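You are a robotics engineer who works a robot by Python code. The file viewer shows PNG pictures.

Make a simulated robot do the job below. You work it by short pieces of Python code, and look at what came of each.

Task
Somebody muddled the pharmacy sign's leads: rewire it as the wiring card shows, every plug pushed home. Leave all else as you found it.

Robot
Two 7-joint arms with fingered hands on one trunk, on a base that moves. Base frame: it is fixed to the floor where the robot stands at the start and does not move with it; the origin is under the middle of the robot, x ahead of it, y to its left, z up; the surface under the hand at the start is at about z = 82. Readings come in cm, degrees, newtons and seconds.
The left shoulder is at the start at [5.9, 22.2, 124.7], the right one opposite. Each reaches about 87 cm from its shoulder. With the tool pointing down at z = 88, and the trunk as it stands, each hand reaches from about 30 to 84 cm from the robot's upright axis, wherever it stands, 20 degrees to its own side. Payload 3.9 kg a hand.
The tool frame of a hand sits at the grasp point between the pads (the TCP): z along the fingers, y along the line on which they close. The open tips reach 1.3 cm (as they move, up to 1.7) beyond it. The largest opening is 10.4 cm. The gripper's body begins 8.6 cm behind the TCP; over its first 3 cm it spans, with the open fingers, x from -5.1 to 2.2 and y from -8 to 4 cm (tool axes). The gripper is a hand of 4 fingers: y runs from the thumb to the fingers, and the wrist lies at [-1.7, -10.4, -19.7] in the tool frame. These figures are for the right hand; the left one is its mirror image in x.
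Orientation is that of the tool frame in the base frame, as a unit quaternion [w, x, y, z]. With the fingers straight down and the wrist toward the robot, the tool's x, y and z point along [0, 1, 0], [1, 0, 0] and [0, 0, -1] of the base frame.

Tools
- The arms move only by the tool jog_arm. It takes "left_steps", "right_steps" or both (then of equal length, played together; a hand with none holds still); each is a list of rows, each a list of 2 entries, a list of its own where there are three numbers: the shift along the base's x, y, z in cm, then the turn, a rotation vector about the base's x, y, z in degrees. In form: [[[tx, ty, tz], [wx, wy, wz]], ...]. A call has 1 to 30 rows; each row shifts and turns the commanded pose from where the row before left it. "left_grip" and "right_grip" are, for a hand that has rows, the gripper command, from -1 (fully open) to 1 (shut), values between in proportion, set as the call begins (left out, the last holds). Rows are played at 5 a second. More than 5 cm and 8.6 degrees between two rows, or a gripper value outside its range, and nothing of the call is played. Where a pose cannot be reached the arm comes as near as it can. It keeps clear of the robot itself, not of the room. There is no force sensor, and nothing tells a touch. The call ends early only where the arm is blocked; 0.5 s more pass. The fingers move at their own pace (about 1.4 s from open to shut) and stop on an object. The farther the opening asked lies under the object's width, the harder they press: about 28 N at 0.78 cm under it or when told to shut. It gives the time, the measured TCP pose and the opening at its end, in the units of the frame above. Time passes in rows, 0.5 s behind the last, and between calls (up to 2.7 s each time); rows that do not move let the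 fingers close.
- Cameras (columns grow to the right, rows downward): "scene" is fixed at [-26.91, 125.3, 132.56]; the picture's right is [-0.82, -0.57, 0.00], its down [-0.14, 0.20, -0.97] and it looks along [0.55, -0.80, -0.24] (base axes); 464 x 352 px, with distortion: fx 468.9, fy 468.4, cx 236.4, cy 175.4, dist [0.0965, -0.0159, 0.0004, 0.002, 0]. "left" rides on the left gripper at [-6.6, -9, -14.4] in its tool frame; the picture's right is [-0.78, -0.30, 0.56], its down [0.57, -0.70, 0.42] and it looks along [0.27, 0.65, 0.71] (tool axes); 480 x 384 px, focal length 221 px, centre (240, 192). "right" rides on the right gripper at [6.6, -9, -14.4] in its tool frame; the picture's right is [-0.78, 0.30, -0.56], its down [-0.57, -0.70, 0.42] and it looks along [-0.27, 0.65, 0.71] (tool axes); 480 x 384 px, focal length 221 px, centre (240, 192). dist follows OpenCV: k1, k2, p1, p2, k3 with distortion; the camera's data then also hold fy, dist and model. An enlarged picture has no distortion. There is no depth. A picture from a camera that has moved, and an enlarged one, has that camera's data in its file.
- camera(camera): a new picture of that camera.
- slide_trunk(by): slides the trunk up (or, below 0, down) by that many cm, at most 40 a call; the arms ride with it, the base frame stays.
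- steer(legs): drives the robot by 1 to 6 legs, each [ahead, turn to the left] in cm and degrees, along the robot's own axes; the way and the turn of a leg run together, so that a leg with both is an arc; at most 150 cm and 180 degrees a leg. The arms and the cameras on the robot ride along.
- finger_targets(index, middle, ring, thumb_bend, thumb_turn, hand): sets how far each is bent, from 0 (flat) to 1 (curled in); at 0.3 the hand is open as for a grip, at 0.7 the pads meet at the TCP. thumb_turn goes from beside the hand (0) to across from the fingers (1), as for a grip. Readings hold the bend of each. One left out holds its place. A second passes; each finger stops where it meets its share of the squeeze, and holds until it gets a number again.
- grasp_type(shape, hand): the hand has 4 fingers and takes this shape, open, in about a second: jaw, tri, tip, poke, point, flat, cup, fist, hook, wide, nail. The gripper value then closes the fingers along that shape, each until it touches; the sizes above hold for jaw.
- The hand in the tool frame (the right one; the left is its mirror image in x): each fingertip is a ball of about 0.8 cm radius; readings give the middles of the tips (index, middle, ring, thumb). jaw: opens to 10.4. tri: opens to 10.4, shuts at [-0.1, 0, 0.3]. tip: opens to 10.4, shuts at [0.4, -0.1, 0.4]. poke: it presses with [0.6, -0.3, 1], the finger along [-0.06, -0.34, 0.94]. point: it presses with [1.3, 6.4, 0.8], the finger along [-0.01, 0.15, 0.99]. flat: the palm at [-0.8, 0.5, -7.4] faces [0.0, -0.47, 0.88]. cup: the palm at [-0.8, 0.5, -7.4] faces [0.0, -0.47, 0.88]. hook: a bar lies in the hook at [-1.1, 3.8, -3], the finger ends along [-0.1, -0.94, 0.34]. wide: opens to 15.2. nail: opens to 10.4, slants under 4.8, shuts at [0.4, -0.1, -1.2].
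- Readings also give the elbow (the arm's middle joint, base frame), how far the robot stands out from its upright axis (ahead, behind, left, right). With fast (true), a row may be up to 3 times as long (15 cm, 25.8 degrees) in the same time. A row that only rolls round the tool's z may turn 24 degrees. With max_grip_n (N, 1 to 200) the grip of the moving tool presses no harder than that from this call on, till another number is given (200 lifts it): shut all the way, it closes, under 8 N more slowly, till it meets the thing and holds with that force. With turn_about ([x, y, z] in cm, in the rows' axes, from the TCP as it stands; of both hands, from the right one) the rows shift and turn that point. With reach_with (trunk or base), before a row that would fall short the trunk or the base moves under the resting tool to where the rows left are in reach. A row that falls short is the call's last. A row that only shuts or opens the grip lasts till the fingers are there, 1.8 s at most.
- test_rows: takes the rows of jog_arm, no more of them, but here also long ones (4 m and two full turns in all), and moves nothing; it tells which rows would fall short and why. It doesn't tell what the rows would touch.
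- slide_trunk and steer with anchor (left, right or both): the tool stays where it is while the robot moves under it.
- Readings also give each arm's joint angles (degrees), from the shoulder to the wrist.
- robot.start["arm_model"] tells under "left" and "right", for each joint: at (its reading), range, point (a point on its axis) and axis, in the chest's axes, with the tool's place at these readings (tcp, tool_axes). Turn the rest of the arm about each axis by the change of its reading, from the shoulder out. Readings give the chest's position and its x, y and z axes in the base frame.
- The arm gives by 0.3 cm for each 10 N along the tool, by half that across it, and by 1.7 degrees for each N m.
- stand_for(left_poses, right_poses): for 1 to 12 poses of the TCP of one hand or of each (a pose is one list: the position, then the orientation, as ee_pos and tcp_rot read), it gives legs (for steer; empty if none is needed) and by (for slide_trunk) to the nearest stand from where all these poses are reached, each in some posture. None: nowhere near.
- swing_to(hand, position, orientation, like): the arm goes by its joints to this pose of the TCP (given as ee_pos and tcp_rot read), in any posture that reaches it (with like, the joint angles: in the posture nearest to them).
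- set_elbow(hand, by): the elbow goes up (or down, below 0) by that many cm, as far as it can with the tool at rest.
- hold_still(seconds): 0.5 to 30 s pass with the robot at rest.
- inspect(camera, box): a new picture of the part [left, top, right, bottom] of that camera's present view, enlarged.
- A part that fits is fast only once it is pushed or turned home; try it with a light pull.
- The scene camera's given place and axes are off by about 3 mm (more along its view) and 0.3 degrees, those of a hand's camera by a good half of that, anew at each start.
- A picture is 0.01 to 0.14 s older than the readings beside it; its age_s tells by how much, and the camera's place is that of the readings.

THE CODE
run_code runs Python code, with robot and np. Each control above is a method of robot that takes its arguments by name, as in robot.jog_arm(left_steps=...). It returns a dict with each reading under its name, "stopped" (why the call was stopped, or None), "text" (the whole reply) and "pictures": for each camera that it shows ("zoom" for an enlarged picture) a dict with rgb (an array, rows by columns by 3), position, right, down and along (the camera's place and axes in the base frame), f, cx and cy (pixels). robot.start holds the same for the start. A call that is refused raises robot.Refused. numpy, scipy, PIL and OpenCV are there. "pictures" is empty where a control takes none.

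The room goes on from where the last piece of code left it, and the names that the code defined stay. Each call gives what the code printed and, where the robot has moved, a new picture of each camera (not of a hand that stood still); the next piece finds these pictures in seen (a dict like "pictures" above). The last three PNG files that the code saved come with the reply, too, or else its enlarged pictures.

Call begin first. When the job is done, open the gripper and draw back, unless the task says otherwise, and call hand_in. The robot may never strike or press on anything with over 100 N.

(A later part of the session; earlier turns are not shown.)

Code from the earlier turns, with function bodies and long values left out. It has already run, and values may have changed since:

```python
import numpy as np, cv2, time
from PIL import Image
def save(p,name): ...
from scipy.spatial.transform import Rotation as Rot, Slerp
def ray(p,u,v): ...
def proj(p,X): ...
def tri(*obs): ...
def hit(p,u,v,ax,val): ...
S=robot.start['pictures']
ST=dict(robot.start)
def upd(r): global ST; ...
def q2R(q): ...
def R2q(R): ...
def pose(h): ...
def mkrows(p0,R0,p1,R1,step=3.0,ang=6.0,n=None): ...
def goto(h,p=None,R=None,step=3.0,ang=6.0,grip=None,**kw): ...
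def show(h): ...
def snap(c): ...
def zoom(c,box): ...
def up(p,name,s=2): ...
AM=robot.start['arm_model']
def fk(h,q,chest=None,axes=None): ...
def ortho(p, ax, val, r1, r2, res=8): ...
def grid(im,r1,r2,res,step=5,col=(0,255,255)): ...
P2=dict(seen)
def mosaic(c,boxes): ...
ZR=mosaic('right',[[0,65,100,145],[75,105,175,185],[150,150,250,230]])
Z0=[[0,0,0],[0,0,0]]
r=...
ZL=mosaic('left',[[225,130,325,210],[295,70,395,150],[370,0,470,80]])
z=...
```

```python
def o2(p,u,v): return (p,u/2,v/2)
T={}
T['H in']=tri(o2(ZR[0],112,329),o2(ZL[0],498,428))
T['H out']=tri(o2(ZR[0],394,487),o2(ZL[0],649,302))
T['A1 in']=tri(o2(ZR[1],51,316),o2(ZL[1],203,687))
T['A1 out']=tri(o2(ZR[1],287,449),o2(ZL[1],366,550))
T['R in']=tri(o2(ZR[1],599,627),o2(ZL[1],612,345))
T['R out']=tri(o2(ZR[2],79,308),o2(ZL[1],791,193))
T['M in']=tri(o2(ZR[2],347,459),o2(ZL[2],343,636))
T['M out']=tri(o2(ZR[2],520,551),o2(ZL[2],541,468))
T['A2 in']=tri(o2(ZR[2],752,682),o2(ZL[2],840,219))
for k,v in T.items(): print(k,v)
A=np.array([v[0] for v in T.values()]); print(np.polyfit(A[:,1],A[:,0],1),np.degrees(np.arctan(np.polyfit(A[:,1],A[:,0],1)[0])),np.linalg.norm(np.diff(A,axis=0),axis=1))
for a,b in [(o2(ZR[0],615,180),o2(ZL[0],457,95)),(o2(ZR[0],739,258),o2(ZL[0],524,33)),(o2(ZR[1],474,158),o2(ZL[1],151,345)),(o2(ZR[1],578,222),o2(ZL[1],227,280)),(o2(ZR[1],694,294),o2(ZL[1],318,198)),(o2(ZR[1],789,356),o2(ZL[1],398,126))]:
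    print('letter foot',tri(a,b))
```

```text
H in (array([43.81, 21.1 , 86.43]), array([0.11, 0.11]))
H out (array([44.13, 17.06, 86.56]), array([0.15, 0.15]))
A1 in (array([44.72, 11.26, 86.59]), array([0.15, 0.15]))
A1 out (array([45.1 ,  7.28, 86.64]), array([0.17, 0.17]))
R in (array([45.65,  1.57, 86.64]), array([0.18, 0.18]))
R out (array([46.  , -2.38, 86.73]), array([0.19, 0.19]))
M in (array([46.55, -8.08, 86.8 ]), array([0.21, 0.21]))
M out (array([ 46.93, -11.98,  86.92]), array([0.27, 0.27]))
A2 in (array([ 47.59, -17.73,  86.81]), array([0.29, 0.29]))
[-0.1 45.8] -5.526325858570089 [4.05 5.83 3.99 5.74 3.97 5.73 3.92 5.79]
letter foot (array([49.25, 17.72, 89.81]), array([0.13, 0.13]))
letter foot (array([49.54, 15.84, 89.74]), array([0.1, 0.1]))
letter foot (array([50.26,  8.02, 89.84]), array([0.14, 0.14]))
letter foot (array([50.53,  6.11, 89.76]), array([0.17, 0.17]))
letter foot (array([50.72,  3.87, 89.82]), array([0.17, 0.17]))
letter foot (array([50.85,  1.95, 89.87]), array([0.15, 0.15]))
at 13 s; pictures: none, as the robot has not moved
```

```python
from scipy.optimize import least_squares
th=np.radians(5.5); U=np.array([np.cos(th),np.sin(th),0]); V=np.array([-np.sin(th),np.cos(th),0]); W=np.array([0,0,1.])
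O=np.array([45.8,0,86.65])+3.4*U   # on the face
def hitU(p,u,v,off=0):
    o,d=ray(p,u,v); return o+d*((O+off*U-o)@U)/(d@U)
def loc(X): X=np.array(X)-O; return np.array([X@U,X@V,X@W])
print('letter top P',hitU(S['scene'],201,186,1.8), 'Y',hitU(S['scene'],304,143,1.8))
print('card LL',tri((P2['scene'],176,174),(P2['left'],152,143)), 'card LR',tri((P2['scene'],259,143),(P2['right'],280,127)))
X=tri((P2['scene'],259,143),(P2['right'],280,127))[0]; print(loc(X))
print('corner',hitU(S['scene'],297,130,loc(X)[0]),loc(hitU(S['scene'],297,130,loc(X)[0])))
print('table front right',loc(hit(S['scene'],381,197,2,82)),'left',loc(hit(S['scene'],165,338,2,82)))
def Rtool(kind,tilt):
    t=np.radians(tilt); z=np.sin(t)*U-np.cos(t)*W
    y=-V if kind=='thumbleft' else V
    x=np.cross(y,z); return Rot.from_matrix(np.array([x,y,z]).T)
def stand(x,y,hd,z):
    a=np.radians(hd); return dict(chest=[x,y,z],axes=[[np.cos(a),np.sin(a),0],[-np.sin(a),np.cos(a),0],[0,0,1]])
def ik(h,p,R,q0=None,st={},elb=None,wq=0.002):
    rg=np.array(AM[h]['range'],float); rg[:,0]+=2; rg[:,1]-=2
    q0=np.clip(np.array(ST[h+'_joint angles'] if q0 is None else q0,float),rg[:,0]+.1,rg[:,1]-.1)
    def f(q):
        a,Ra,pts=fk(h,q,**st)
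        e=[a-p,(Ra*R.inv()).as_rotvec(degrees=True)*0.3,wq*(q-q0)]
        if elb is not None: e.append(0.02*(pts[3]-elb))
        return np.concatenate(e)
    s=least_squares(f,q0,bounds=(rg[:,0],rg[:,1]),max_nfev=60)
    a,Ra,pts=fk(h,s.x,**st)
    return s.x,np.linalg.norm(s.fun[:6]),pts
def iks(h,p,R,st={},n=8,seed=0,elb=None):
    rs=np.random.RandomState(seed); rg=np.array(AM[h]['range'],float); out=[]
    for i in range(n):
        q0=rg[:,0]+(rg[:,1]-rg[:,0])*(0.15+0.7*rs.rand(7))
        q,e,pts=ik(h,p,R,q0,st,elb=elb,wq=0.0005)
        if e<0.3: out.append((q,pts))
    return out
names=['Pi','Po','Hi','Ho','Ai','Ao','Ri','Ro','Mi','Mo','Bi','Bo','Ci','Co','Yi','Yo']
SV={}
for i,n in enumerate(names): SV[n]=30.95-9.75*(i//2)-4.0*(i%2)
def sock(n,du=0,dv=0,dz=0): return O+(SV[n]+dv)*V+du*U+dz*W
print({n:sock(n).round(1).tolist() for n in names})
t0=time.time()
for st in [stand(-14,0,0,124),stand(-6,0,-25,118)]:
  for h,k,t,n in [('left','thumbleft',50,'Yi'),('left','thumbleft',50,'Ai'),('right','thumbleft',30,'Yi'),('right','thumbleft',30,'Bi'),('right','thumbleft',30,'Ai')]:
    res=iks(h,sock(n,-1.4),Rtool(k,t),st,n=5)
    print(st['chest'],h,n,len(res))
    for q,pts in res[:3]: print('    ',q.round(0),pts[3],pts[5])
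print(time.time()-t0)
```

```text
letter top P [ 47.81  33.34 100.75] Y [ 54.85 -39.77 100.98]
card LL (array([ 53.82,  36.32, 104.04]), array([0.31, 0.31])) card LR (array([ 58.96, -13.29, 104.09]), array([0.32, 0.32]))
[  8.43 -14.49  17.44]
corner [ 62.3  -47.94 104.53] [  8.43 -49.3   17.88]
table front right [-27.78 -45.09  -4.65] left [-13.77  69.36  -4.65]
{'Pi': [46.2, 31.1, 86.6], 'Po': [46.6, 27.2, 86.6], 'Hi': [47.2, 21.4, 86.6], 'Ho': [47.5, 17.4, 86.6], 'Ai': [48.1, 11.7, 86.6], 'Ao': [48.5, 7.7, 86.6], 'Ri': [49.0, 2.0, 86.6], 'Ro': [49.4, -2.0, 86.6], 'Mi': [50.0, -7.7, 86.6], 'Mo': [50.3, -11.7, 86.6], 'Bi': [50.9, -17.4, 86.6], 'Bo': [51.3, -21.4, 86.6], 'Ci': [51.8, -27.1, 86.6], 'Co': [52.2, -31.1, 86.6], 'Yi': [52.8, -36.8, 86.6], 'Yo': [53.1, -40.8, 86.6]}
[-14, 0, 124] left Yi 0
[-14, 0, 124] left Ai 3
     [  14.   38.  -26.   92. -117.   31.   90.] [  2.67  38.71 101.92] [ 31.78  20.65 100.57]
     [  33.   57.  -54.   93. -116.   15.  115.] [  8.61  43.62 111.09] [ 31.78  20.65 100.57]
     [ 13.  40. -39. 107.  30. -32. -53.] [  1.9   38.88 101.75] [ 31.77  20.64 100.57]
[-14, 0, 124] right Yi 5
     [ 20.  -1.   9.  79. -39. -68.  97.] [  5.68 -21.31  97.66] [ 39.13 -27.61 102.83]
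     [ 45.  62. -75.  92.  22. -74. 157.] [ 11.05 -44.18 115.46] [ 39.13 -27.61 102.83]
     [ 16.  18.   7.  90. 162.  76. -88.] [  4.61 -30.73  98.56] [ 39.13 -27.62 102.84]
[-14, 0, 124] right Bi 5
     [ 17. -16.  -7.  77. -55. -77. 113.] [  3.61 -13.29  98.33] [ 37.26  -8.2  102.83]
     [ 50.  39. -76.  92.  20. -95. 164.] [ 16.4  -35.13 110.64] [ 37.26  -8.2  102.83]
     [ 26.  18. -24.  90. 162.  96. -63.] [  9.18 -28.82 100.37] [ 37.27  -8.2  102.84]
[-14, 0, 124] right Ai 4
     [  83.  -17.  -92.   22. -128.   87.  -23.] [ 17.23  -4.88 117.57] [ 34.46  20.91 102.84]
     [ 63. -16. -76.  38.  20. -98. 166.] [ 15.15  -7.2  110.49] [ 34.45  20.91 102.83]
     [ 56. -21. -28.  40. 150.  97. -40.] [ 14.3   -6.9  109.68] [ 34.46  20.91 102.84]
[-6, 0, 118] left Yi 3
     [ 29. -15. -13.  77. 162.  49. 131.] [19.5   2.1  94.79] [ 36.45 -27.88 100.57]
     [ 27. -21.  -7.  77. 159.  47. 124.] [17.15  0.71 94.94] [ 36.45 -27.88 100.57]
     [ 33.  -9. -37.  69. -25. -50. -17.] [21.44  2.76 95.18] [ 36.45 -27.88 100.56]
[-6, 0, 118] left Ai 4
     [ -36.   26.   18.  128. -119.   43.   85.] [ 0.83 34.76 96.2 ] [ 31.78  20.65 100.57]
     [ 38. 111. -94. 130. -65. -29.  86.] [ 23.14  41.8  126.12] [ 31.78  20.65 100.57]
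     [ 104.  -14.  145.  135.  -18. -100.  170.] [ 28.43  -7.7  120.09] [ 31.79  20.67 100.57]
[-6, 0, 118] right Yi 5
     [ 24. -13. -13.  80. -40. -74.  92.] [  6.65 -21.28  93.35] [ 39.13 -27.61 102.83]
     [ 60.  41. -80.  94.  23. -81. 148.] [  9.49 -45.12 108.98] [ 39.13 -27.61 102.83]
     [ 28.   7. -14.  92. 162.  83. -91.] [  5.59 -31.7   93.99] [ 39.13 -27.62 102.84]
[-6, 0, 118] right Bi 5
     [ 18. -21. -37.  78. -48. -87. 111.] [  5.07 -15.87  93.53] [ 37.26  -8.2  102.83]
     [  65.   18.  -85.   93.   24. -100.  160.] [ 16.2  -35.81 107.04] [ 37.26  -8.2  102.83]
     [ 37.   2. -41.  91. 162. 101. -67.] [  9.93 -28.87  96.08] [ 37.26  -8.2  102.84]
[-6, 0, 118] right Ai 0
7.919556379318237
at 13 s; pictures: none, as the robot has not moved
```

```python
def spheres(h,q,st={}):
    p,R,pts=fk(h,q,**st); s=1 if h=='right' else -1
    L=[];nm=[]
    for t in np.linspace(0.2,1,5): L.append((*(pts[1]*(1-t)+pts[3]*t),8 if t==1 else 7)); nm.append('upper')
    for t in np.linspace(0.2,1,5): L.append((*(pts[3]*(1-t)+pts[5]*t),6)); nm.append('fore')
    L.append((*pts[6],5)); nm.append('wrist')
    for n,c,r in [('flange',(-1.7,-7,-15.2),4.5),('palm',(-1.3,-3,-10.5),4.2),('knuck',(-1.3,1.5,-7.5),4),('thumb',(0,-4.5,-5),2),('curl',(-2.5,2,-3.5),2.3),('tips',(0.3,0,0),1.2),('cam',(6.6,-9,-14.4),3)]:
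        L.append((*(p+R.apply([s*c[0],c[1],c[2]])),r)); nm.append(n)
    return np.array(L),nm
def boxd(X,lo,hi):
    d=np.maximum(np.maximum(np.array(lo)-X,X-np.array(hi)),0); return np.linalg.norm(d,axis=1)
ENV={'front':([8.4,-200,-100],[50,200,200]),'side':([-300,-100,-100],[50,-49.3,200]),'letters':([1.8,-45,0],[9,36,14.5]),'rail':([0,-45,-5],[9,70,4.5]),'table':([-28.5,-47,-9],[9,71,-4.6])}
def clear(h,q,st={},skip=()):
    Sx,nm=spheres(h,q,st); X=np.stack([(Sx[:,:3]-O)@U,(Sx[:,:3]-O)@V,Sx[:,2]-O[2]],1)
    best=(1e9,)
    for k,(lo,hi) in ENV.items():
        d=boxd(X,lo,hi)-Sx[:,3]
        for i in range(len(d)):
            if nm[i] in skip: d[i]=1e9
        i=d.argmin()
        if d[i]<best[0]: best=(round(float(d[i]),1),k,nm[i])
    return best
def armclear(ql,qr,st={}):
    A,na=spheres('left',ql,st);B,nb=spheres('right',qr,st)
    D=np.linalg.norm(A[:,None,:3]-B[None,:,:3],axis=2)-A[:,None,3]-B[None,:,3]
    i,j=np.unravel_index(D.argmin(),D.shape); return round(float(D[i,j]),1),na[i],nb[j]
def status():
    ql,qr=ST['left_joint angles'],ST['right_joint angles']
    print('clear L',clear('left',ql),'R',clear('right',qr),'arms',armclear(ql,qr))
status()
RL=Rtool('thumbleft',50); RR=Rtool('thumbleft',32)
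qL,e,pts=ik('left',np.array([33,22,103.]),RL,[13,40,-39,107,30,-32,-53]); print(qL,e,pts[3],clear('left',qL))
qR,e,pts=ik('right',np.array([35,-28,103.]),RR,[25,15,-25,90,-20,-80,115]); print(qR,e,pts[3],clear('right',qR))
for h,q1 in (('left',qL),('right',qR)):
    q0=np.array(ST[h+'_joint angles'])
    for t in np.linspace(0,1,11):
        q=q0*(1-t)+q1*t; print(h,round(t,1),fk(h,q)[0],clear(h,q),armclear(q,ST['right_joint angles']) if h=='left' else armclear(qL,q))
for tt in (0.95,0.9):
    r=upd(robot.finger_targets(thumb_turn=tt,hand='left')); print(tt,r['left_bend'],r['left_fingertips'],r['left_width'])
```

```text
clear L (23.0, 'letters', 'curl') R (7.4, 'side', 'upper') arms (17.2, 'cam', 'cam')
[-32.87  97.62   1.75 142.    17.26  -9.96  -4.82] 0.006369830801315604 [ -8.32  51.1  127.86] (14.9, 'letters', 'tips')
[   4.04   17.48  -20.67  131.31  -29.22 -110.6   104.79] 0.0005681948586435428 [ -1.94 -29.91  96.81] (16.1, 'side', 'upper')
left 0.0 [ 22.99  23.4  107.22] (23.0, 'letters', 'curl') (17.2, 'cam', 'cam')
left 0.1 [ 20.34  17.17 107.26] (24.1, 'table', 'tips') (15.8, 'cam', 'cam')
left 0.2 [ 18.55  11.99 109.25] (25.1, 'table', 'curl') (15.6, 'cam', 'cam')
left 0.3 [ 18.26   8.32 112.43] (26.6, 'table', 'curl') (12.9, 'tips', 'cam')
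left 0.4 [ 19.67   6.45 115.78] (28.5, 'table', 'knuck') (9.2, 'tips', 'cam')
left 0.5 [ 22.58   6.4  118.24] (28.4, 'front', 'cam') (7.7, 'tips', 'cam')
left 0.6 [ 26.33   8.   119.  ] (26.9, 'front', 'cam') (9.4, 'tips', 'cam')
left 0.7 [ 30.06  10.86 117.64] (24.3, 'letters', 'tips') (10.8, 'curl', 'cam')
left 0.8 [ 32.85  14.49 114.16] (19.8, 'letters', 'tips') (14.3, 'curl', 'cam')
left 0.9 [ 33.98  18.37 109.04] (15.9, 'letters', 'tips') (17.5, 'knuck', 'cam')
left 1.0 [ 33.  22. 103.] (14.9, 'letters', 'tips') (21.7, 'knuck', 'cam')
right 0.0 [ 32.42 -10.95 108.56] (7.4, 'side', 'upper') (21.7, 'knuck', 'cam')
right 0.1 [ 31.94  -0.89 112.18] (8.1, 'side', 'upper') (16.1, 'knuck', 'tips')
right 0.2 [ 29.58   5.81 120.05] (8.8, 'side', 'upper') (13.1, 'knuck', 'tips')
right 0.3 [ 27.86   6.71 129.9 ] (9.6, 'side', 'upper') (16.6, 'knuck', 'curl')
right 0.4 [ 28.66   1.87 138.12] (10.4, 'side', 'upper') (22.0, 'knuck', 'knuck')
right 0.5 [ 32.08  -6.39 141.66] (11.3, 'side', 'upper') (27.9, 'knuck', 'knuck')
right 0.6 [ 36.63 -15.07 139.44] (12.2, 'side', 'upper') (30.4, 'knuck', 'fore')
right 0.7 [ 40.35 -21.93 132.45] (13.1, 'side', 'upper') (28.3, 'knuck', 'cam')
right 0.8 [ 41.73 -26.13 122.71] (14.1, 'side', 'upper') (28.2, 'knuck', 'cam')
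right 0.9 [ 40.01 -27.91 112.3 ] (15.1, 'side', 'upper') (30.5, 'knuck', 'cam')
right 1.0 [ 35. -28. 103.] (16.1, 'side', 'upper') (30.5, 'knuck', 'fore')
0.95 [0.61, 0.93, 0.95, 0.59, 0.96] [[-0.96, 2.02, 0.35], [1.08, -0.47, -4.63], [3.0, -0.69, -5.38], [-0.64, -2.21, 0.3]] 2.72
0.9 [0.61, 0.93, 0.95, 0.59, 0.92] [[-0.96, 2.02, 0.35], [1.08, -0.47, -4.63], [3.0, -0.69, -5.38], [-1.21, -2.29, 0.16]] 2.79
at 15 s; pictures: scene
```

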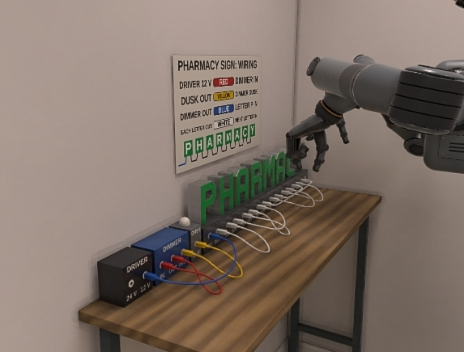

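```python
def swingq(h,q):
    p,R,_=fk(h,q)
    r=upd(robot.swing_to(hand=h,position=p.tolist(),orientation=R2q(R),like=[float(a) for a in q]))
    return r
def pathcheck(h,q1,n=11):
    q0=np.array(ST[h+'_joint angles']); o='right' if h=='left' else 'left'; res=[]
    for t in np.linspace(0,1,n):
        q=q0*(1-t)+q1*t; a=armclear(q,ST['right_joint angles']) if h=='left' else armclear(ST['left_joint angles'],q)
        res.append((clear(h,q),a))
    print('min env',min(r[0] for r in res),'min arms',min(r[1] for r in res))
qL,e,pts=ik('left',np.array([37,24,102.]),RL,[0,50,-30,120,25,-30,-45],elb=np.array([-2,42,102.])); print(qL,e,pts[3],clear('left',qL))
pathcheck('left',qL)
q0=np.array(ST['left_joint angles'])
for t in (0.33,0.66,1):
    q=q0*(1-t)+qL*t; r=swingq('left',q); print(q); show('left'); status()
    if r.get('stopped') or np.abs(np.array(ST['left_joint angles'])-q).max()>25: break
```

```text
[-10.7   41.52   2.51 139.51  57.57 -59.05 -72.72] 0.005626896280438334 [ -9.46  41.58 102.83] (10.7, 'letters', 'tips')
min env (10.0, 'letters', 'tips') min arms (9.8, 'tips', 'cam')
Traceback (most recent call last):
  File "code14", line 15, in <module>
    q=q0*(1-t)+qL*t; r=swingq('left',q); print(q); show('left'); status()
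                       ~~~~~~^^^^^^^^^^
  File "code14", line 3, in swingq
    r=upd(robot.swing_to(hand=h,position=p.tolist(),orientation=R2q(R),like=[float(a) for a in q]))
          ~~~~~~~~~~~~~~^^^^^^^^^^^^^^^^^^^^^^^^^^^^^^^^^^^^^^^^^^^^^^^^^^^^^^^^^^^^^^^^^^^^^^^^^^
Refused: it found no way there; nothing moved
at 15 s; pictures: scene
```

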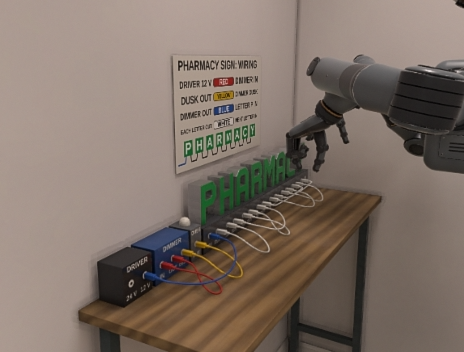

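```python
for a in (60,90,120):
    t=robot.test_rows(left_steps=[[[0,15,3],[0,0,a]]]); print(a,t['text'])
```

```text
60 every row is in reach
left fingertips at the last pose, as now bent (base frame): [[24.7, 39.7, 109.8], [21.8, 38.6, 114.8], [20.0, 39.3, 115.6], [22.9, 35.8, 109.9]]
90 every row is in reach
left fingertips at the last pose, as now bent (base frame): [[23.9, 40.4, 109.8], [21.9, 38.0, 114.8], [20.0, 37.7, 115.6], [24.3, 36.1, 109.9]]
120 every row is in reach
left fingertips at the last pose, as now bent (base frame): [[22.7, 40.6, 109.8], [22.2, 37.5, 114.8], [20.7, 36.3, 115.6], [25.2, 37.1, 109.9]]
at 15 s; pictures: scene
```

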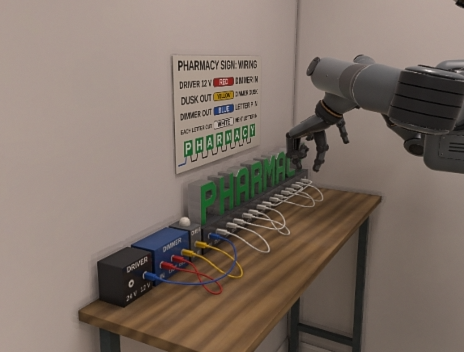

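```python
p,R=pose('left')
r=goto('left',p+[-3,18,3],Rot.from_euler('z',125,degrees=True)*R,step=2,ang=6); show('left'); status()
up(snap('left'),'a.png',2)
```

```text
left [ 20.22  41.53 110.03] axes [[-0.817, -0.576, -0.002], [-0.576, 0.817, -0.001], [0.002, 0.001, -1.0]] w 2.79 j [-49.5, 110.7, 51.7, 113.4, -90.7, 115.5, -33.0] elb [-4.48, 49.27, 134.71]
clear L (20.1, 'front', 'cam') R (7.5, 'side', 'upper') arms (28.2, 'fore', 'cam')
at 19 s; pictures: scene, left, a.png
```

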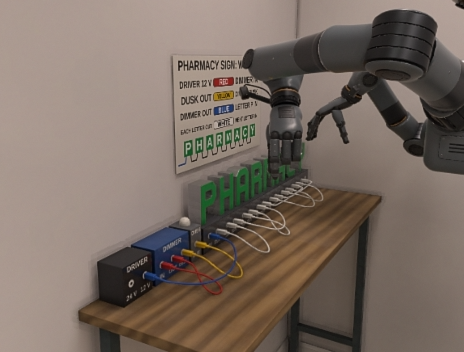

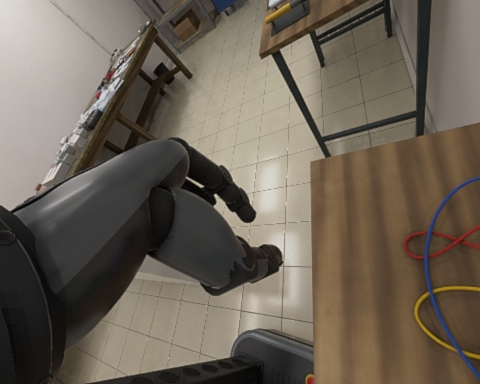

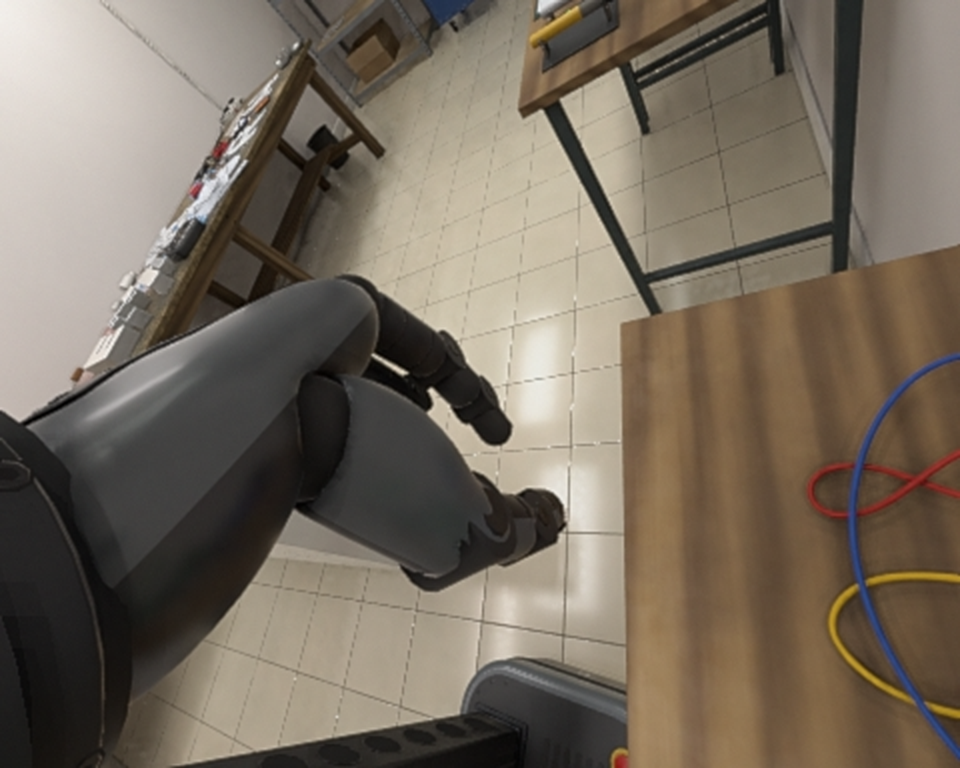

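```python
PB=seen['left']
r1=(-300,80); r2=(-100,300)
Image.fromarray(grid(ortho(PB,2,0,r1,r2,2.2),r1,r2,2.2,50)).save('a.png')
print(hit(PB,140,275,2,0),hit(PB,200,285,2,0), hit(PB,328,157,2,0), hit(PB,260,55,2,82))
```

```text
[-164.56   27.38    0.  ] [-88.79  31.96   0.  ] [ -6.24 124.28   0.  ] [ -9.48 118.85  82.  ]
at 19 s; pictures: a.png
```

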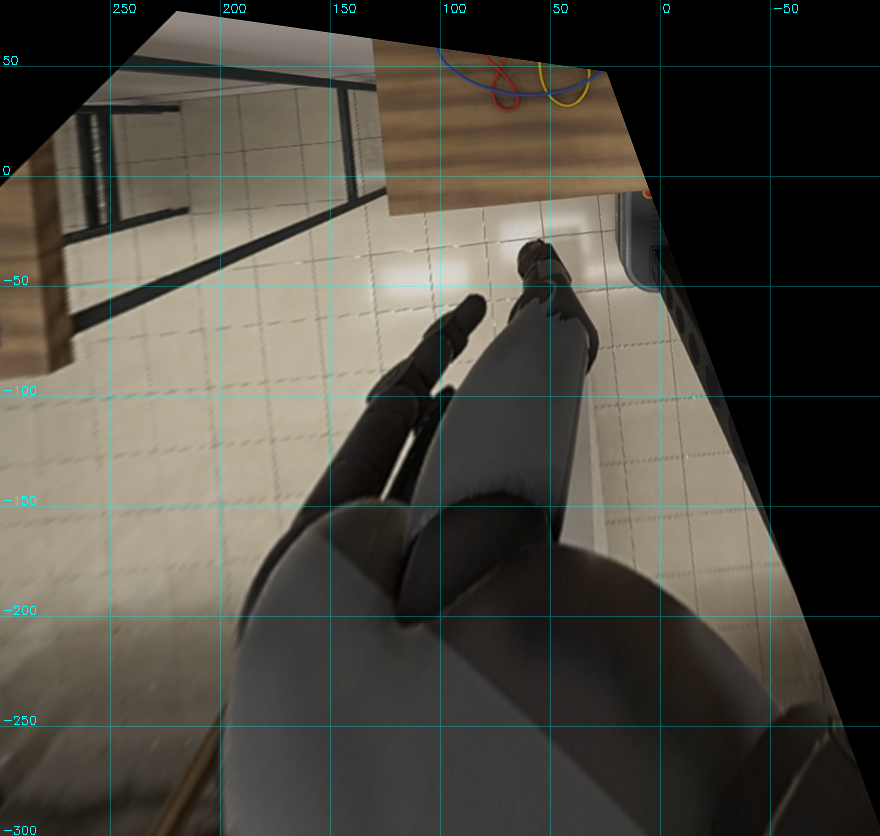

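```python
r=upd(robot.grasp_type(shape='fist',hand='left'))
print(robot.test_rows(left_steps=[[[-5,10,0],[0,0,35]]])['text'])
PB2=snap('left'); up(PB2,'a.png',2)
```

```text
left hand would fall short: row 1 (row 1: joint 1, 6 at its end (1 is at the shoulder); short by 11.0 cm and 35.0 degrees; another posture of the arm reaches the last pose; with reach_with the robot looks for a place from which the rows are in reach)
left fingertips at the last pose, as now bent (base frame): [[15.9, 52.0, 115.3], [15.3, 50.2, 115.6], [14.9, 48.3, 116.0], [13.9, 54.4, 112.2]]
at 21 s; pictures: scene, left, a.png
```

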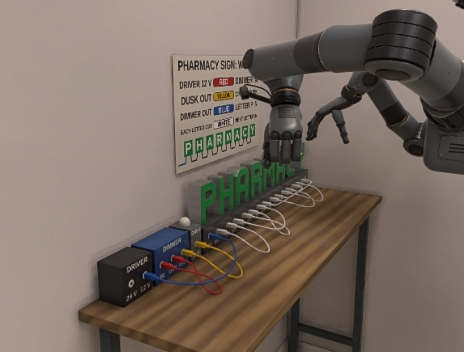

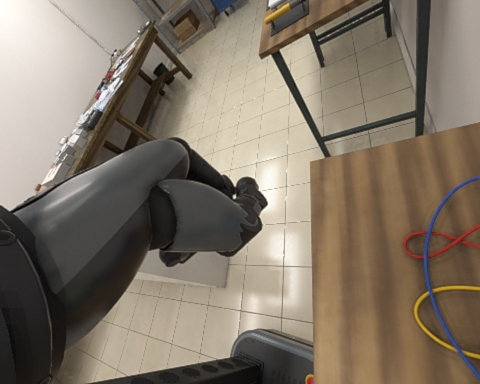

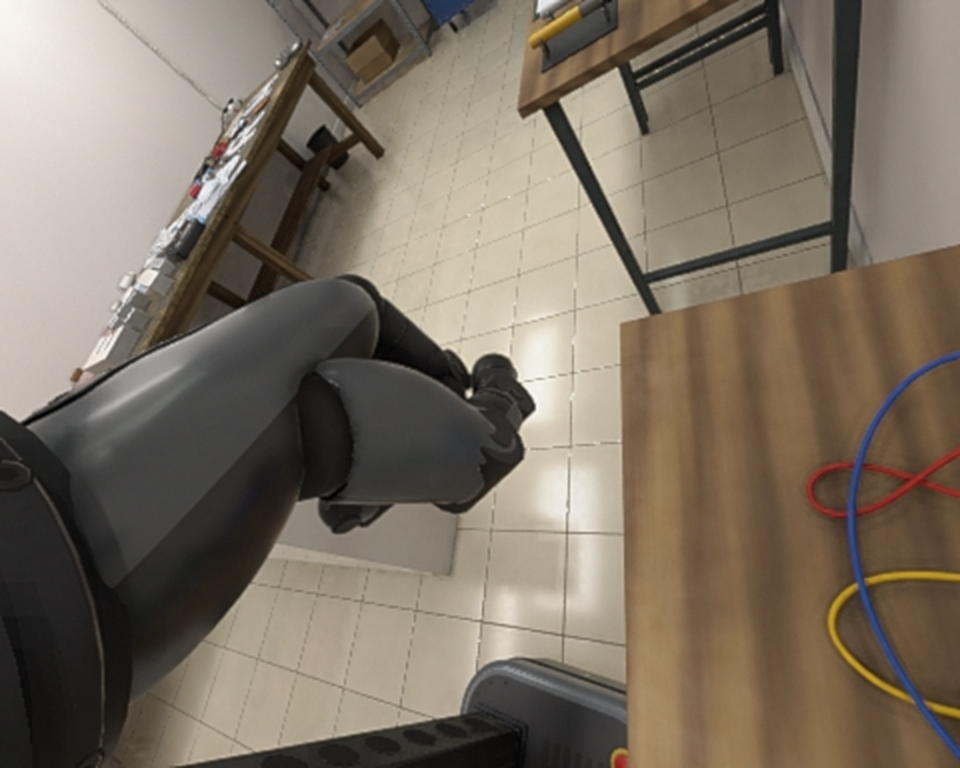

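```python
print(hit(PB2,226,287,2,0),hit(PB2,229,258,2,0), hit(PB2,140,279,2,0))
print('base corner',[hit(PB2,240,335,2,z) for z in (20,30)],[hit(PB2,310,345,2,z) for z in (20,30)])
for P_ in ([30,35,108.],[33,30,106.],[36,30,106]):
    qL,e,pts=ik('left',np.array(P_),RL,[0,50,-30,120,25,-30,-45],elb=np.array([-2,46,106.])); print(qL,e,pts[3],clear('left',qL))
    pathcheck('left',qL)
q0=np.array(ST['left_joint angles'])
for t in np.linspace(0,1,11):
    q=q0*(1-t)+qL*t; print(round(t,1),fk('left',q)[0],clear('left',q))
```

```text
[-65.58  34.9    0.  ] [-68.32  53.23   0.  ] [-162.4    24.57   -0.  ]
base corner [array([-35.76,  16.41,  20.  ]), array([-29.38,  18.48,  30.  ])] [array([-2.56, 22.05, 20.  ]), array([ 0.64, 23.58, 30.  ])]
[-30.23  50.65  38.44 142.    93.99 -61.63 -85.95] 0.12719270841117294 [-17.77  45.24 109.45] (17.7, 'letters', 'tips')
min env (13.7, 'front', 'tips') min arms (19.7, 'tips', 'cam')
[-44.12  79.72  34.16 142.    92.85 -29.28 -75.44] 0.17296991822254676 [-15.05  50.47 122.8 ] (14.6, 'letters', 'tips')
min env (12.4, 'front', 'tips') min arms (15.5, 'tips', 'cam')
[-13.34  46.77  18.18 138.89  74.37 -62.99 -77.21] 0.006784836814711226 [-10.53  44.07 105.15] (11.9, 'letters', 'tips')
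min env (10.6, 'front', 'tips') min arms (21.2, 'tips', 'cam')
0.0 [ 20.26  41.66 110.08] (20.1, 'front', 'cam')
0.1 [ 22.21  32.85 108.82] (20.7, 'front', 'cam')
0.2 [ 25.2   24.6  112.89] (21.0, 'front', 'cam')
0.3 [ 28.86  20.18 121.02] (21.1, 'front', 'cam')
0.4 [ 32.62  21.37 130.03] (21.3, 'front', 'cam')
0.5 [ 36.03  27.54 136.16] (17.5, 'front', 'tips')
0.6 [ 38.85  35.77 136.74] (13.9, 'front', 'tips')
0.7 [ 40.87  42.12 131.42] (11.4, 'front', 'tips')
0.8 [ 41.59  43.45 122.28] (10.6, 'front', 'tips')
0.9 [ 40.22  38.84 112.77] (12.5, 'front', 'tips')
1.0 [ 36.  30. 106.] (11.9, 'letters', 'tips')
at 21 s; pictures: none, as the robot has not moved
```

```python
ENV['pillar']=([-160,44,-100],[-110,75,200])
print(loc([-65.6,35,0]))
r=upd(robot.steer(legs=[[-12,0]])); print(r['robot x, y, heading'],r['chest position'])
r=upd(robot.grasp_type(shape='tip',hand='left'))
qL,e,pts=ik('left',np.array([27,28,106.]),RL,[0,45,-10,125,45,-45,-60],elb=np.array([-15,44,104.])); print(qL,e,pts[3],clear('left',qL))
pathcheck('left',qL)
try:
    r=swingq('left',qL)
except robot.Refused as ex: print(ex)
show('left'); status()
```

```text
[-110.93   45.52  -86.65]
[-26.07, -0.11, 0.3] [-26.25, -0.03, 124.21]
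[ -4.89  44.85  11.07 135.05  68.37 -64.49 -74.44] 0.0027811144576373277 [-18.75  43.18 103.98] (20.7, 'letters', 'tips')
min env (19.1, 'letters', 'tips') min arms (22.2, 'curl', 'cam')
left [ 27.    28.01 105.84] axes [[0.637, 0.06, 0.768], [0.092, -0.996, 0.001], [0.765, 0.07, -0.64]] w 9.43 j [-9.5, 59.9, 9.5, 135.0, 74.3, -50.7, -70.7] elb [-20.23, 47.5, 110.19]
clear L (20.7, 'letters', 'tips') R (8.5, 'side', 'upper') arms (27.4, 'knuck', 'cam')
at 28 s; pictures: scene, right, left
```

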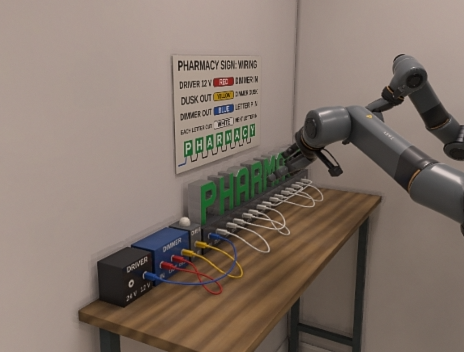

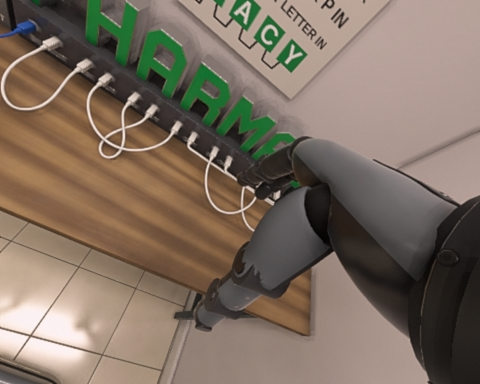

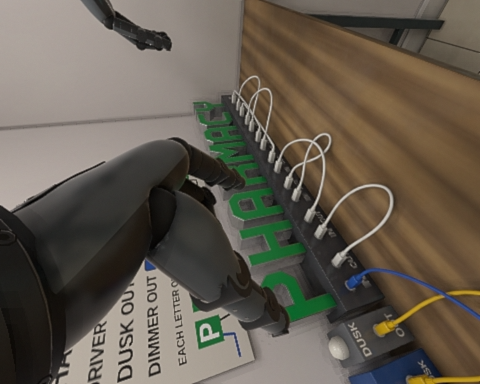

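```python
r=upd(robot.set_elbow(hand='left',by=-11)); show('left'); print(ST['stands out'])
print('base front-left',[hit(P2['left'],431,352,2,z) for z in (20,25)],[hit(P2['left'],478,322,2,z) for z in (20,25)])
ENV['pillar']=([-160,45,-100],[-110.5,80,200])
def simlegs(legs,n=8):
    x,y,hd=ST['chest position'][0],ST['chest position'][1],ST['robot x, y, heading'][2]; z=ST['chest position'][2]
    for d,a in legs:
        res=[]
        for i in range(n):
            hd+=a/n/2; x+=d/n*np.cos(np.radians(hd)); y+=d/n*np.sin(np.radians(hd)); hd+=a/n/2
            st=stand(x,y,hd,z); res.append((clear('left',ST['left_joint angles'],st),clear('right',ST['right_joint angles'],st),np.hypot(x-18,y-62)))
        print([d,a],'->',round(x,1),round(y,1),round(hd,1),min(r[0] for r in res),min(r[1] for r in res),'leg',round(min(r[2] for r in res),1))
simlegs([[11,0],[0,88],[40,0],[0,-68]])
SV['V12']=58.3; SV['Do']=47.7
for st in [stand(-14,40,20,124),stand(-14,40,28,118),stand(-12,42,30,116)]:
  for h,R,q0,n,dv in [('left',RL,[0,45,-10,110,45,-45,-60],'V12',0),('left',RL,[0,45,-10,110,45,-45,-60],'Do',0),('right',RR,[45,10,-50,70,0,-90,140],'V12',0),('right',RR,[45,10,-50,70,0,-90,140],'Do',0),('right',RR,[45,10,-50,70,0,-90,140],'Do',-26)]:
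    q,e,pts=ik(h,sock(n,-1.4,dv),R,q0,st); print(st['chest'],h,n,q.round(0),round(e,2),pts[3],clear(h,q,st,skip=('tips','curl')))
```

```text
left [ 27.01  28.03 106.03] axes [[0.637, 0.061, 0.769], [0.091, -0.996, 0.003], [0.766, 0.068, -0.639]] w 9.43 j [0.1, 28.1, 14.4, 134.8, 61.7, -78.8, -81.0] elb [-16.28, 36.33, 99.0]
[54.5, 23.5, 43.5, 44.9]
base front-left [array([ 6.16, 17.3 , 20.  ]), array([ 6.53, 17.27, 25.  ])] [array([ 8.6,  1.5, 20. ]), array([ 8.86,  2.25, 25.  ])]
[11, 0] -> -15.1 -0.1 0.3 (10.2, 'letters', 'tips') (7.5, 'side', 'upper') leg 70.3
[0, 88] -> -15.1 -0.1 88.3 (8.0, 'pillar', 'fore') (12.3, 'side', 'upper') leg 70.3
[40, 0] -> -13.9 39.9 88.3 (6.6, 'pillar', 'upper') (16.2, 'rail', 'upper') leg 38.8
[0, -68] -> -13.9 39.9 20.3 (11.0, 'pillar', 'upper') (9.3, 'letters', 'upper') leg 38.8
[-14, 40, 124] left V12 [ 19.  24. -40. 102.  46. -42. -81.] 0.0 [-6.65 76.29 99.18] (2.4, 'rail', 'knuck')
[-14, 40, 124] left Do [ 20.  10. -46.  96.  29. -42. -71.] 0.0 [-4.08 69.72 97.67] (2.4, 'rail', 'knuck')
[-14, 40, 124] right V12 [  41.   -7.  -50.   58.  -13. -113.  165.] 0.0 [ 15.58  35.73 103.13] (2.0, 'rail', 'thumb')
[-14, 40, 124] right Do [  24.    3.  -43.   80.  -27. -113.  152.] 0.0 [12.9  27.48 98.3 ] (2.0, 'rail', 'thumb')
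[-14, 40, 124] right Do [  -0.   38.  -28.  110.  -14. -100.  145.] 0.0 [  8.3    6.8  100.22] (2.0, 'rail', 'thumb')
[-14, 40, 118] left V12 [ 28.  18. -42. 101.  47. -49. -79.] 0.0 [-6.28 75.67 94.38] (2.4, 'rail', 'knuck')
[-14, 40, 118] left Do [ 29.   5. -50.  96.  32. -49. -69.] 0.0 [-3.54 69.5  93.45] (2.4, 'rail', 'knuck')
[-14, 40, 118] right V12 [  28.  -17.  -22.   70.  -50. -113.  143.] 0.0 [10.52 39.82 94.83] (2.0, 'rail', 'thumb')
[-14, 40, 118] right Do [  15.   -6.  -23.   91.  -49. -113.  134.] 0.0 [ 9.46 32.24 90.98] (2.0, 'rail', 'thumb')
[-14, 40, 118] right Do [ -10.   34.  -12.  122.  -17. -106.  135.] 0.0 [ 7.98  8.77 93.57] (2.0, 'rail', 'thumb')
[-12, 42, 116] left V12 [ 28.  16. -45. 106.  43. -52. -74.] 0.0 [-5.33 77.15 92.08] (2.4, 'rail', 'knuck')
[-12, 42, 116] left Do [ 28.   3. -52.  99.  28. -52. -66.] 0.0 [-2.44 70.63 91.23] (2.4, 'rail', 'knuck')
[-12, 42, 116] right V12 [  21.  -20.  -19.   80.  -60. -113.  136.] 0.0 [ 9.3  41.87 91.67] (2.0, 'rail', 'thumb')
[-12, 42, 116] right Do [   9.   -8.  -21.  100.  -56. -113.  128.] 0.0 [ 8.75 34.4  88.29] (2.0, 'rail', 'thumb')
[-12, 42, 116] right Do [ -17.   30.   -4.  129.  -20. -106.  129.] 0.0 [ 7.09 10.97 91.26] (2.0, 'rail', 'thumb')
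at 32 s; pictures: scene
```

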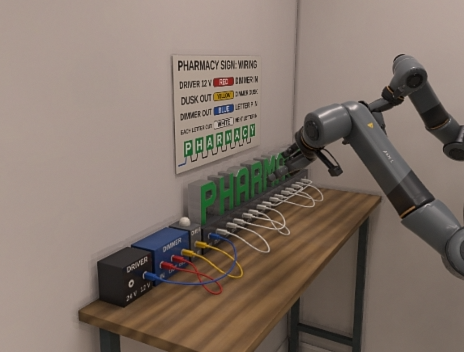

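```python
for leg in [[13,0],[0,85],[18,0]]:
    r=upd(robot.steer(legs=[leg])); print(r['robot x, y, heading'],r['clock']); status()
    if r.get('stopped'): break
```

```text
[-12.81, -0.16, 0.4] 35.5
clear L (8.2, 'letters', 'tips') R (7.3, 'side', 'upper') arms (27.4, 'knuck', 'cam')
[-12.84, -0.13, 85.8] 39.9
clear L (11.9, 'pillar', 'fore') R (14.9, 'letters', 'upper') arms (27.4, 'knuck', 'cam')
[-11.28, 17.64, 85.7] 42.0
clear L (10.3, 'pillar', 'upper') R (12.7, 'letters', 'upper') arms (27.4, 'knuck', 'cam')
at 42 s; pictures: scene, right, left
```

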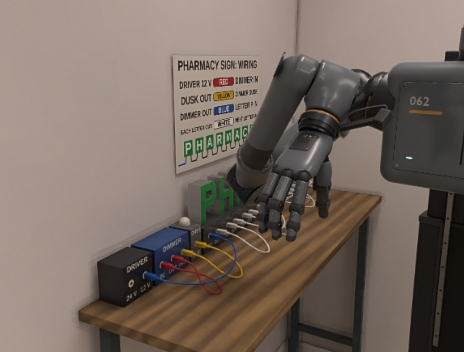

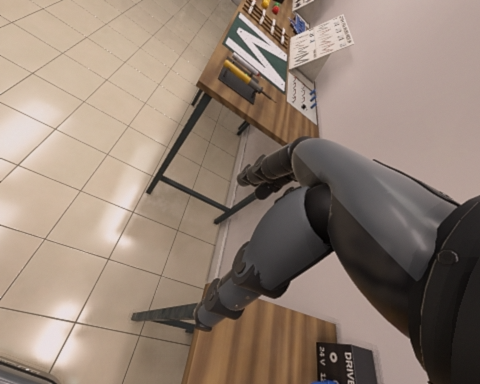

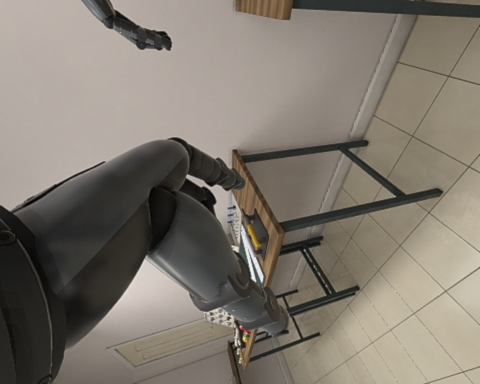

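```python
print('table leg foot',hit(seen['right'],133,316,2,0))
RRv=Rtool('thumbright',50)
hd=ST['robot x, y, heading'][2]; Rz=Rot.from_euler('z',hd-8,degrees=True); C=np.array(ST['chest position'])
Pt=C+Rot.from_euler('z',hd,degrees=True).apply([53,-15,-17])
qR,e,pts=ik('right',Pt,Rz*RRv,[0,45,0,130,60,-60,-72]); print(Pt,qR,e,pts[3],clear('right',qR))
pathcheck('right',qR)
q0=np.array(ST['right_joint angles'])
for t in np.linspace(0,1,11):
    q=q0*(1-t)+qR*t; print(round(t,1),fk('right',q)[0],fk('right',q)[2][3],clear('right',q))
```

```text
table leg foot [17.84 64.63 -0.  ]
[  7.52  69.75 107.13] [  7.22  40.83 -11.03 140.41  47.55 -66.11 -57.24] 0.0008030015811330637 [ 30.14  28.25 102.43] (10.1, 'letters', 'upper')
min env (10.1, 'letters', 'upper') min arms (20.9, 'knuck', 'tips')
0.0 [  3.3   63.43 108.44] [ 27.94  40.15 106.52] (12.7, 'letters', 'upper')
0.1 [ -5.35  60.19 110.94] [ 28.24  39.05 105.89] (12.0, 'letters', 'upper')
0.2 [-11.72  55.02 117.23] [ 28.52  37.93 105.3 ] (11.5, 'letters', 'upper')
0.3 [-13.76  50.58 126.54] [ 28.78  36.78 104.77] (11.1, 'letters', 'upper')
0.4 [-10.99  49.49 136.46] [ 29.03  35.61 104.28] (10.8, 'letters', 'upper')
0.5 [ -4.71  52.95 143.74] [ 29.26  34.42 103.84] (10.6, 'letters', 'upper')
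0.6 [  2.66  60.13 145.64] [ 29.47  33.21 103.45] (10.4, 'letters', 'upper')
0.7 [  8.49  68.32 141.05] [ 29.66  31.98 103.12] (10.3, 'letters', 'upper')
0.8 [ 11.09  74.15 131.06] [ 29.84  30.75 102.84] (10.2, 'letters', 'upper')
0.9 [ 10.32  74.91 118.58] [ 30.    29.5  102.61] (10.2, 'letters', 'upper')
1.0 [  7.52  69.75 107.13] [ 30.14  28.25 102.43] (10.1, 'letters', 'upper')
at 42 s; pictures: none, as the robot has not moved
```

```python
r=upd(robot.grasp_type(shape='tip',hand='right'))
try:
    r=swingq('right',qR)
except robot.Refused as ex: print(ex)
show('right'); status(); print(ST['clock'])
```

```text
right [  7.47  69.57 107.26] axes [[-0.076, -0.637, -0.767], [-0.993, 0.121, -0.003], [0.095, 0.762, -0.641]] w 9.8 j [11.4, 67.0, -20.0, 141.0, 49.9, -45.8, -40.9] elb [37.73, 27.51, 112.95]
clear L (10.4, 'pillar', 'upper') R (7.9, 'letters', 'upper') arms (31.1, 'knuck', 'knuck')
50.6
at 51 s; pictures: scene, right
```

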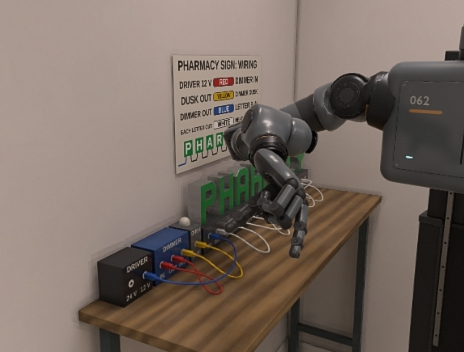

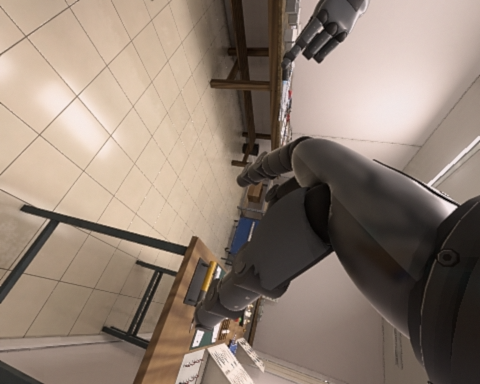

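```python
r=upd(robot.set_elbow(hand='right',by=-6)); show('right')
simlegs([[22,0],[0,-40],[-8,0],[0,-28]])
for st in [stand(-15,34,18,124),stand(-15,34,18,118)]:
  for h,R,q0,n,dv in [('left',RL,[0,45,-10,110,45,-45,-60],'V12',0),('left',RL,[0,45,-10,110,45,-45,-60],'Do',0),('right',RRv,[25,10,-30,70,20,-50,-60],'V12',0),('right',RRv,[25,10,-30,70,20,-50,-60],'Do',0)]:
    q,e,pts=ik(h,sock(n,-1.4,dv),R,q0,st); print(st['chest'],h,n,q.round(0),round(e,2),pts[3],clear(h,q,st,skip=('tips','curl')))
```

```text
right [  7.46  69.57 107.21] axes [[-0.076, -0.637, -0.767], [-0.993, 0.116, 0.001], [0.088, 0.762, -0.641]] w 9.8 j [8.2, 52.9, -14.4, 140.7, 49.7, -56.9, -50.4] elb [34.32, 27.94, 106.92]
[22, 0] -> -9.8 39.7 85.7 (10.2, 'pillar', 'upper') (6.0, 'letters', 'upper') leg 35.6
[0, -40] -> -9.8 39.7 45.7 (14.7, 'pillar', 'upper') (4.2, 'letters', 'upper') leg 35.6
[-8, 0] -> -15.4 34.0 45.7 (25.4, 'pillar', 'upper') (11.2, 'letters', 'upper') leg 36.6
[0, -28] -> -15.4 34.0 17.7 (21.4, 'rail', 'tips') (8.8, 'letters', 'tips') leg 43.6
[-15, 34, 124] left V12 [ 19.  30. -32. 100.  58. -43. -90.] 0.0 [ -7.49  72.78 100.42] (2.4, 'rail', 'knuck')
[-15, 34, 124] left Do [ 21.  19. -41.  98.  39. -41. -76.] 0.0 [-4.97 67.73 98.65] (2.4, 'rail', 'knuck')
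[-15, 34, 124] right V12 [ 14.  -2. -36.  88.  -5. -42. -51.] 0.0 [ 6.12 20.94 96.49] (2.4, 'rail', 'knuck')
[-15, 34, 124] right Do [  5.  11. -32. 104.   8. -43. -58.] 0.0 [ 4.7  12.83 95.65] (2.4, 'rail', 'knuck')
[-15, 34, 118] left V12 [ 21.  32. -30. 107.  57. -48. -82.] 0.0 [-6.87 74.15 95.54] (2.4, 'rail', 'knuck')
[-15, 34, 118] left Do [ 23.  21. -40. 105.  38. -48. -70.] 0.0 [-3.85 68.93 93.61] (2.4, 'rail', 'knuck')
[-15, 34, 118] right V12 [ 17.  -1. -36.  96.  -3. -51. -49.] 0.0 [ 7.98 20.77 90.99] (2.4, 'rail', 'knuck')
[-15, 34, 118] right Do [  8.  12. -31. 112.   9. -53. -56.] 0.0 [ 6.33 12.94 90.02] (2.4, 'rail', 'knuck')
at 54 s; pictures: scene
```

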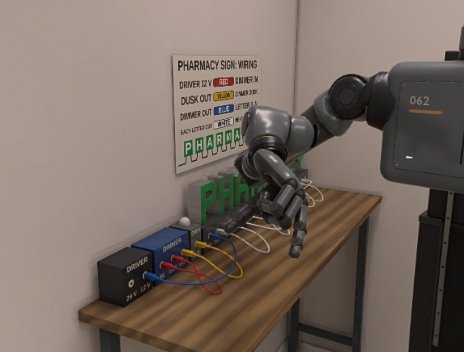

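```python
r=upd(robot.slide_trunk(by=8))
for leg in [[19,0],[0,-45],[-6,0],[0,-24]]:
    r=upd(robot.steer(legs=[leg])); print(r['robot x, y, heading'],r['clock']); status()
    if r.get('stopped'): break
show('left');show('right')
```

```text
[-10.01, 36.7, 85.5] 59.5
clear L (12.8, 'pillar', 'upper') R (9.3, 'front', 'upper') arms (31.2, 'knuck', 'knuck')
[-10.17, 37.04, 40.8] 62.4
clear L (33.4, 'front', 'curl') R (10.5, 'front', 'thumb') arms (31.1, 'knuck', 'knuck')
[-14.19, 33.29, 40.5] 64.0
clear L (29.1, 'pillar', 'upper') R (15.8, 'front', 'thumb') arms (31.1, 'knuck', 'knuck')
[-14.22, 33.24, 17.2] 66.1
clear L (20.3, 'front', 'curl') R (12.6, 'front', 'tips') arms (31.1, 'knuck', 'knuck')
left [ 28.08  75.63 114.  ] axes [[0.592, 0.249, 0.767], [0.384, -0.923, 0.004], [0.709, 0.292, -0.642]] w 9.43 j [0.2, 28.4, 14.3, 134.9, 61.7, -78.9, -80.6] elb [-16.14, 70.99, 106.99]
right [ 40.58  34.73 115.22] axes [[-0.621, -0.166, -0.766], [-0.258, 0.966, 0.0], [0.74, 0.198, -0.643]] w 9.8 j [8.6, 53.0, -14.1, 140.9, 50.0, -57.3, -50.0] elb [11.94, -5.72, 114.67]
at 66 s; pictures: scene, right, left
```

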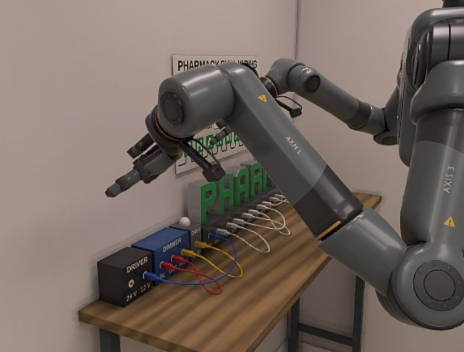

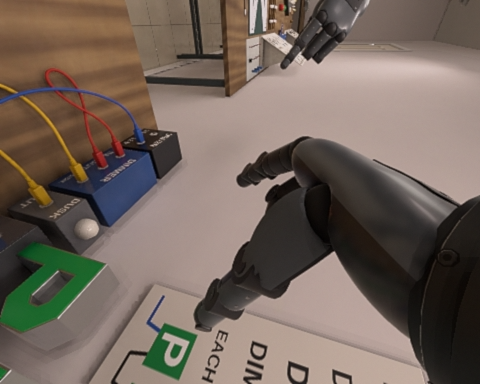

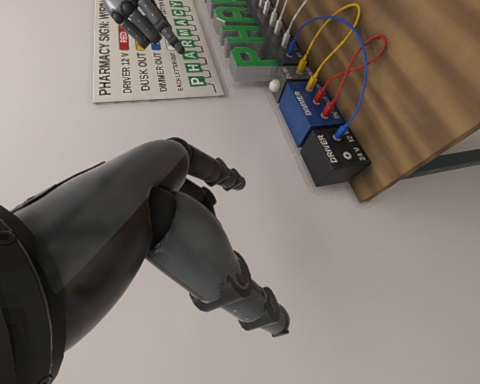

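```python
r=upd(robot.slide_trunk(by=-8))
def openpinch(h,b=0.6,tt=0.935):
    r=upd(robot.finger_targets(index=b,thumb_bend=b,thumb_turn=tt,middle=0.95,ring=0.97,hand=h)); 
    print(h,r[h+'_bend'],r[h+'_fingertips'][0],r[h+'_fingertips'][3],r[h+'_width']); return r
for h in ('left','right'): openpinch(h)
r=goto('left',sock('V12',-9,4,8),RL,step=2); show('left')
r=goto('right',sock('Do',-9,-8,8),RRv,step=2); show('right'); status()
```

```text
left [0.43, 0.95, 0.97, 0.51, 0.95] [-1.05, 3.58, 0.73] [-0.85, -2.34, 0.31] 4.5
right [0.59, 0.95, 0.97, 0.56, 0.95] [0.93, 2.1, 0.39] [0.95, -2.55, 0.41] 3.16
left [34.46 61.23 94.61] axes [[0.641, 0.052, 0.766], [0.093, -0.996, -0.01], [0.762, 0.077, -0.643]] w 4.45 j [2.0, 21.7, -10.2, 123.8, 54.9, -68.0, -93.9] elb [-13.7, 67.42, 97.16]
right [36.4  39.16 94.51] axes [[-0.636, -0.064, -0.769], [-0.099, 0.995, -0.0], [0.765, 0.076, -0.639]] w 2.84 j [-2.2, 35.4, -36.6, 133.0, 7.3, -50.2, -40.7] elb [4.97, -0.79, 99.32]
clear L (8.5, 'rail', 'tips') R (8.5, 'rail', 'tips') arms (11.2, 'knuck', 'knuck')
at 77 s; pictures: scene, right, left
```

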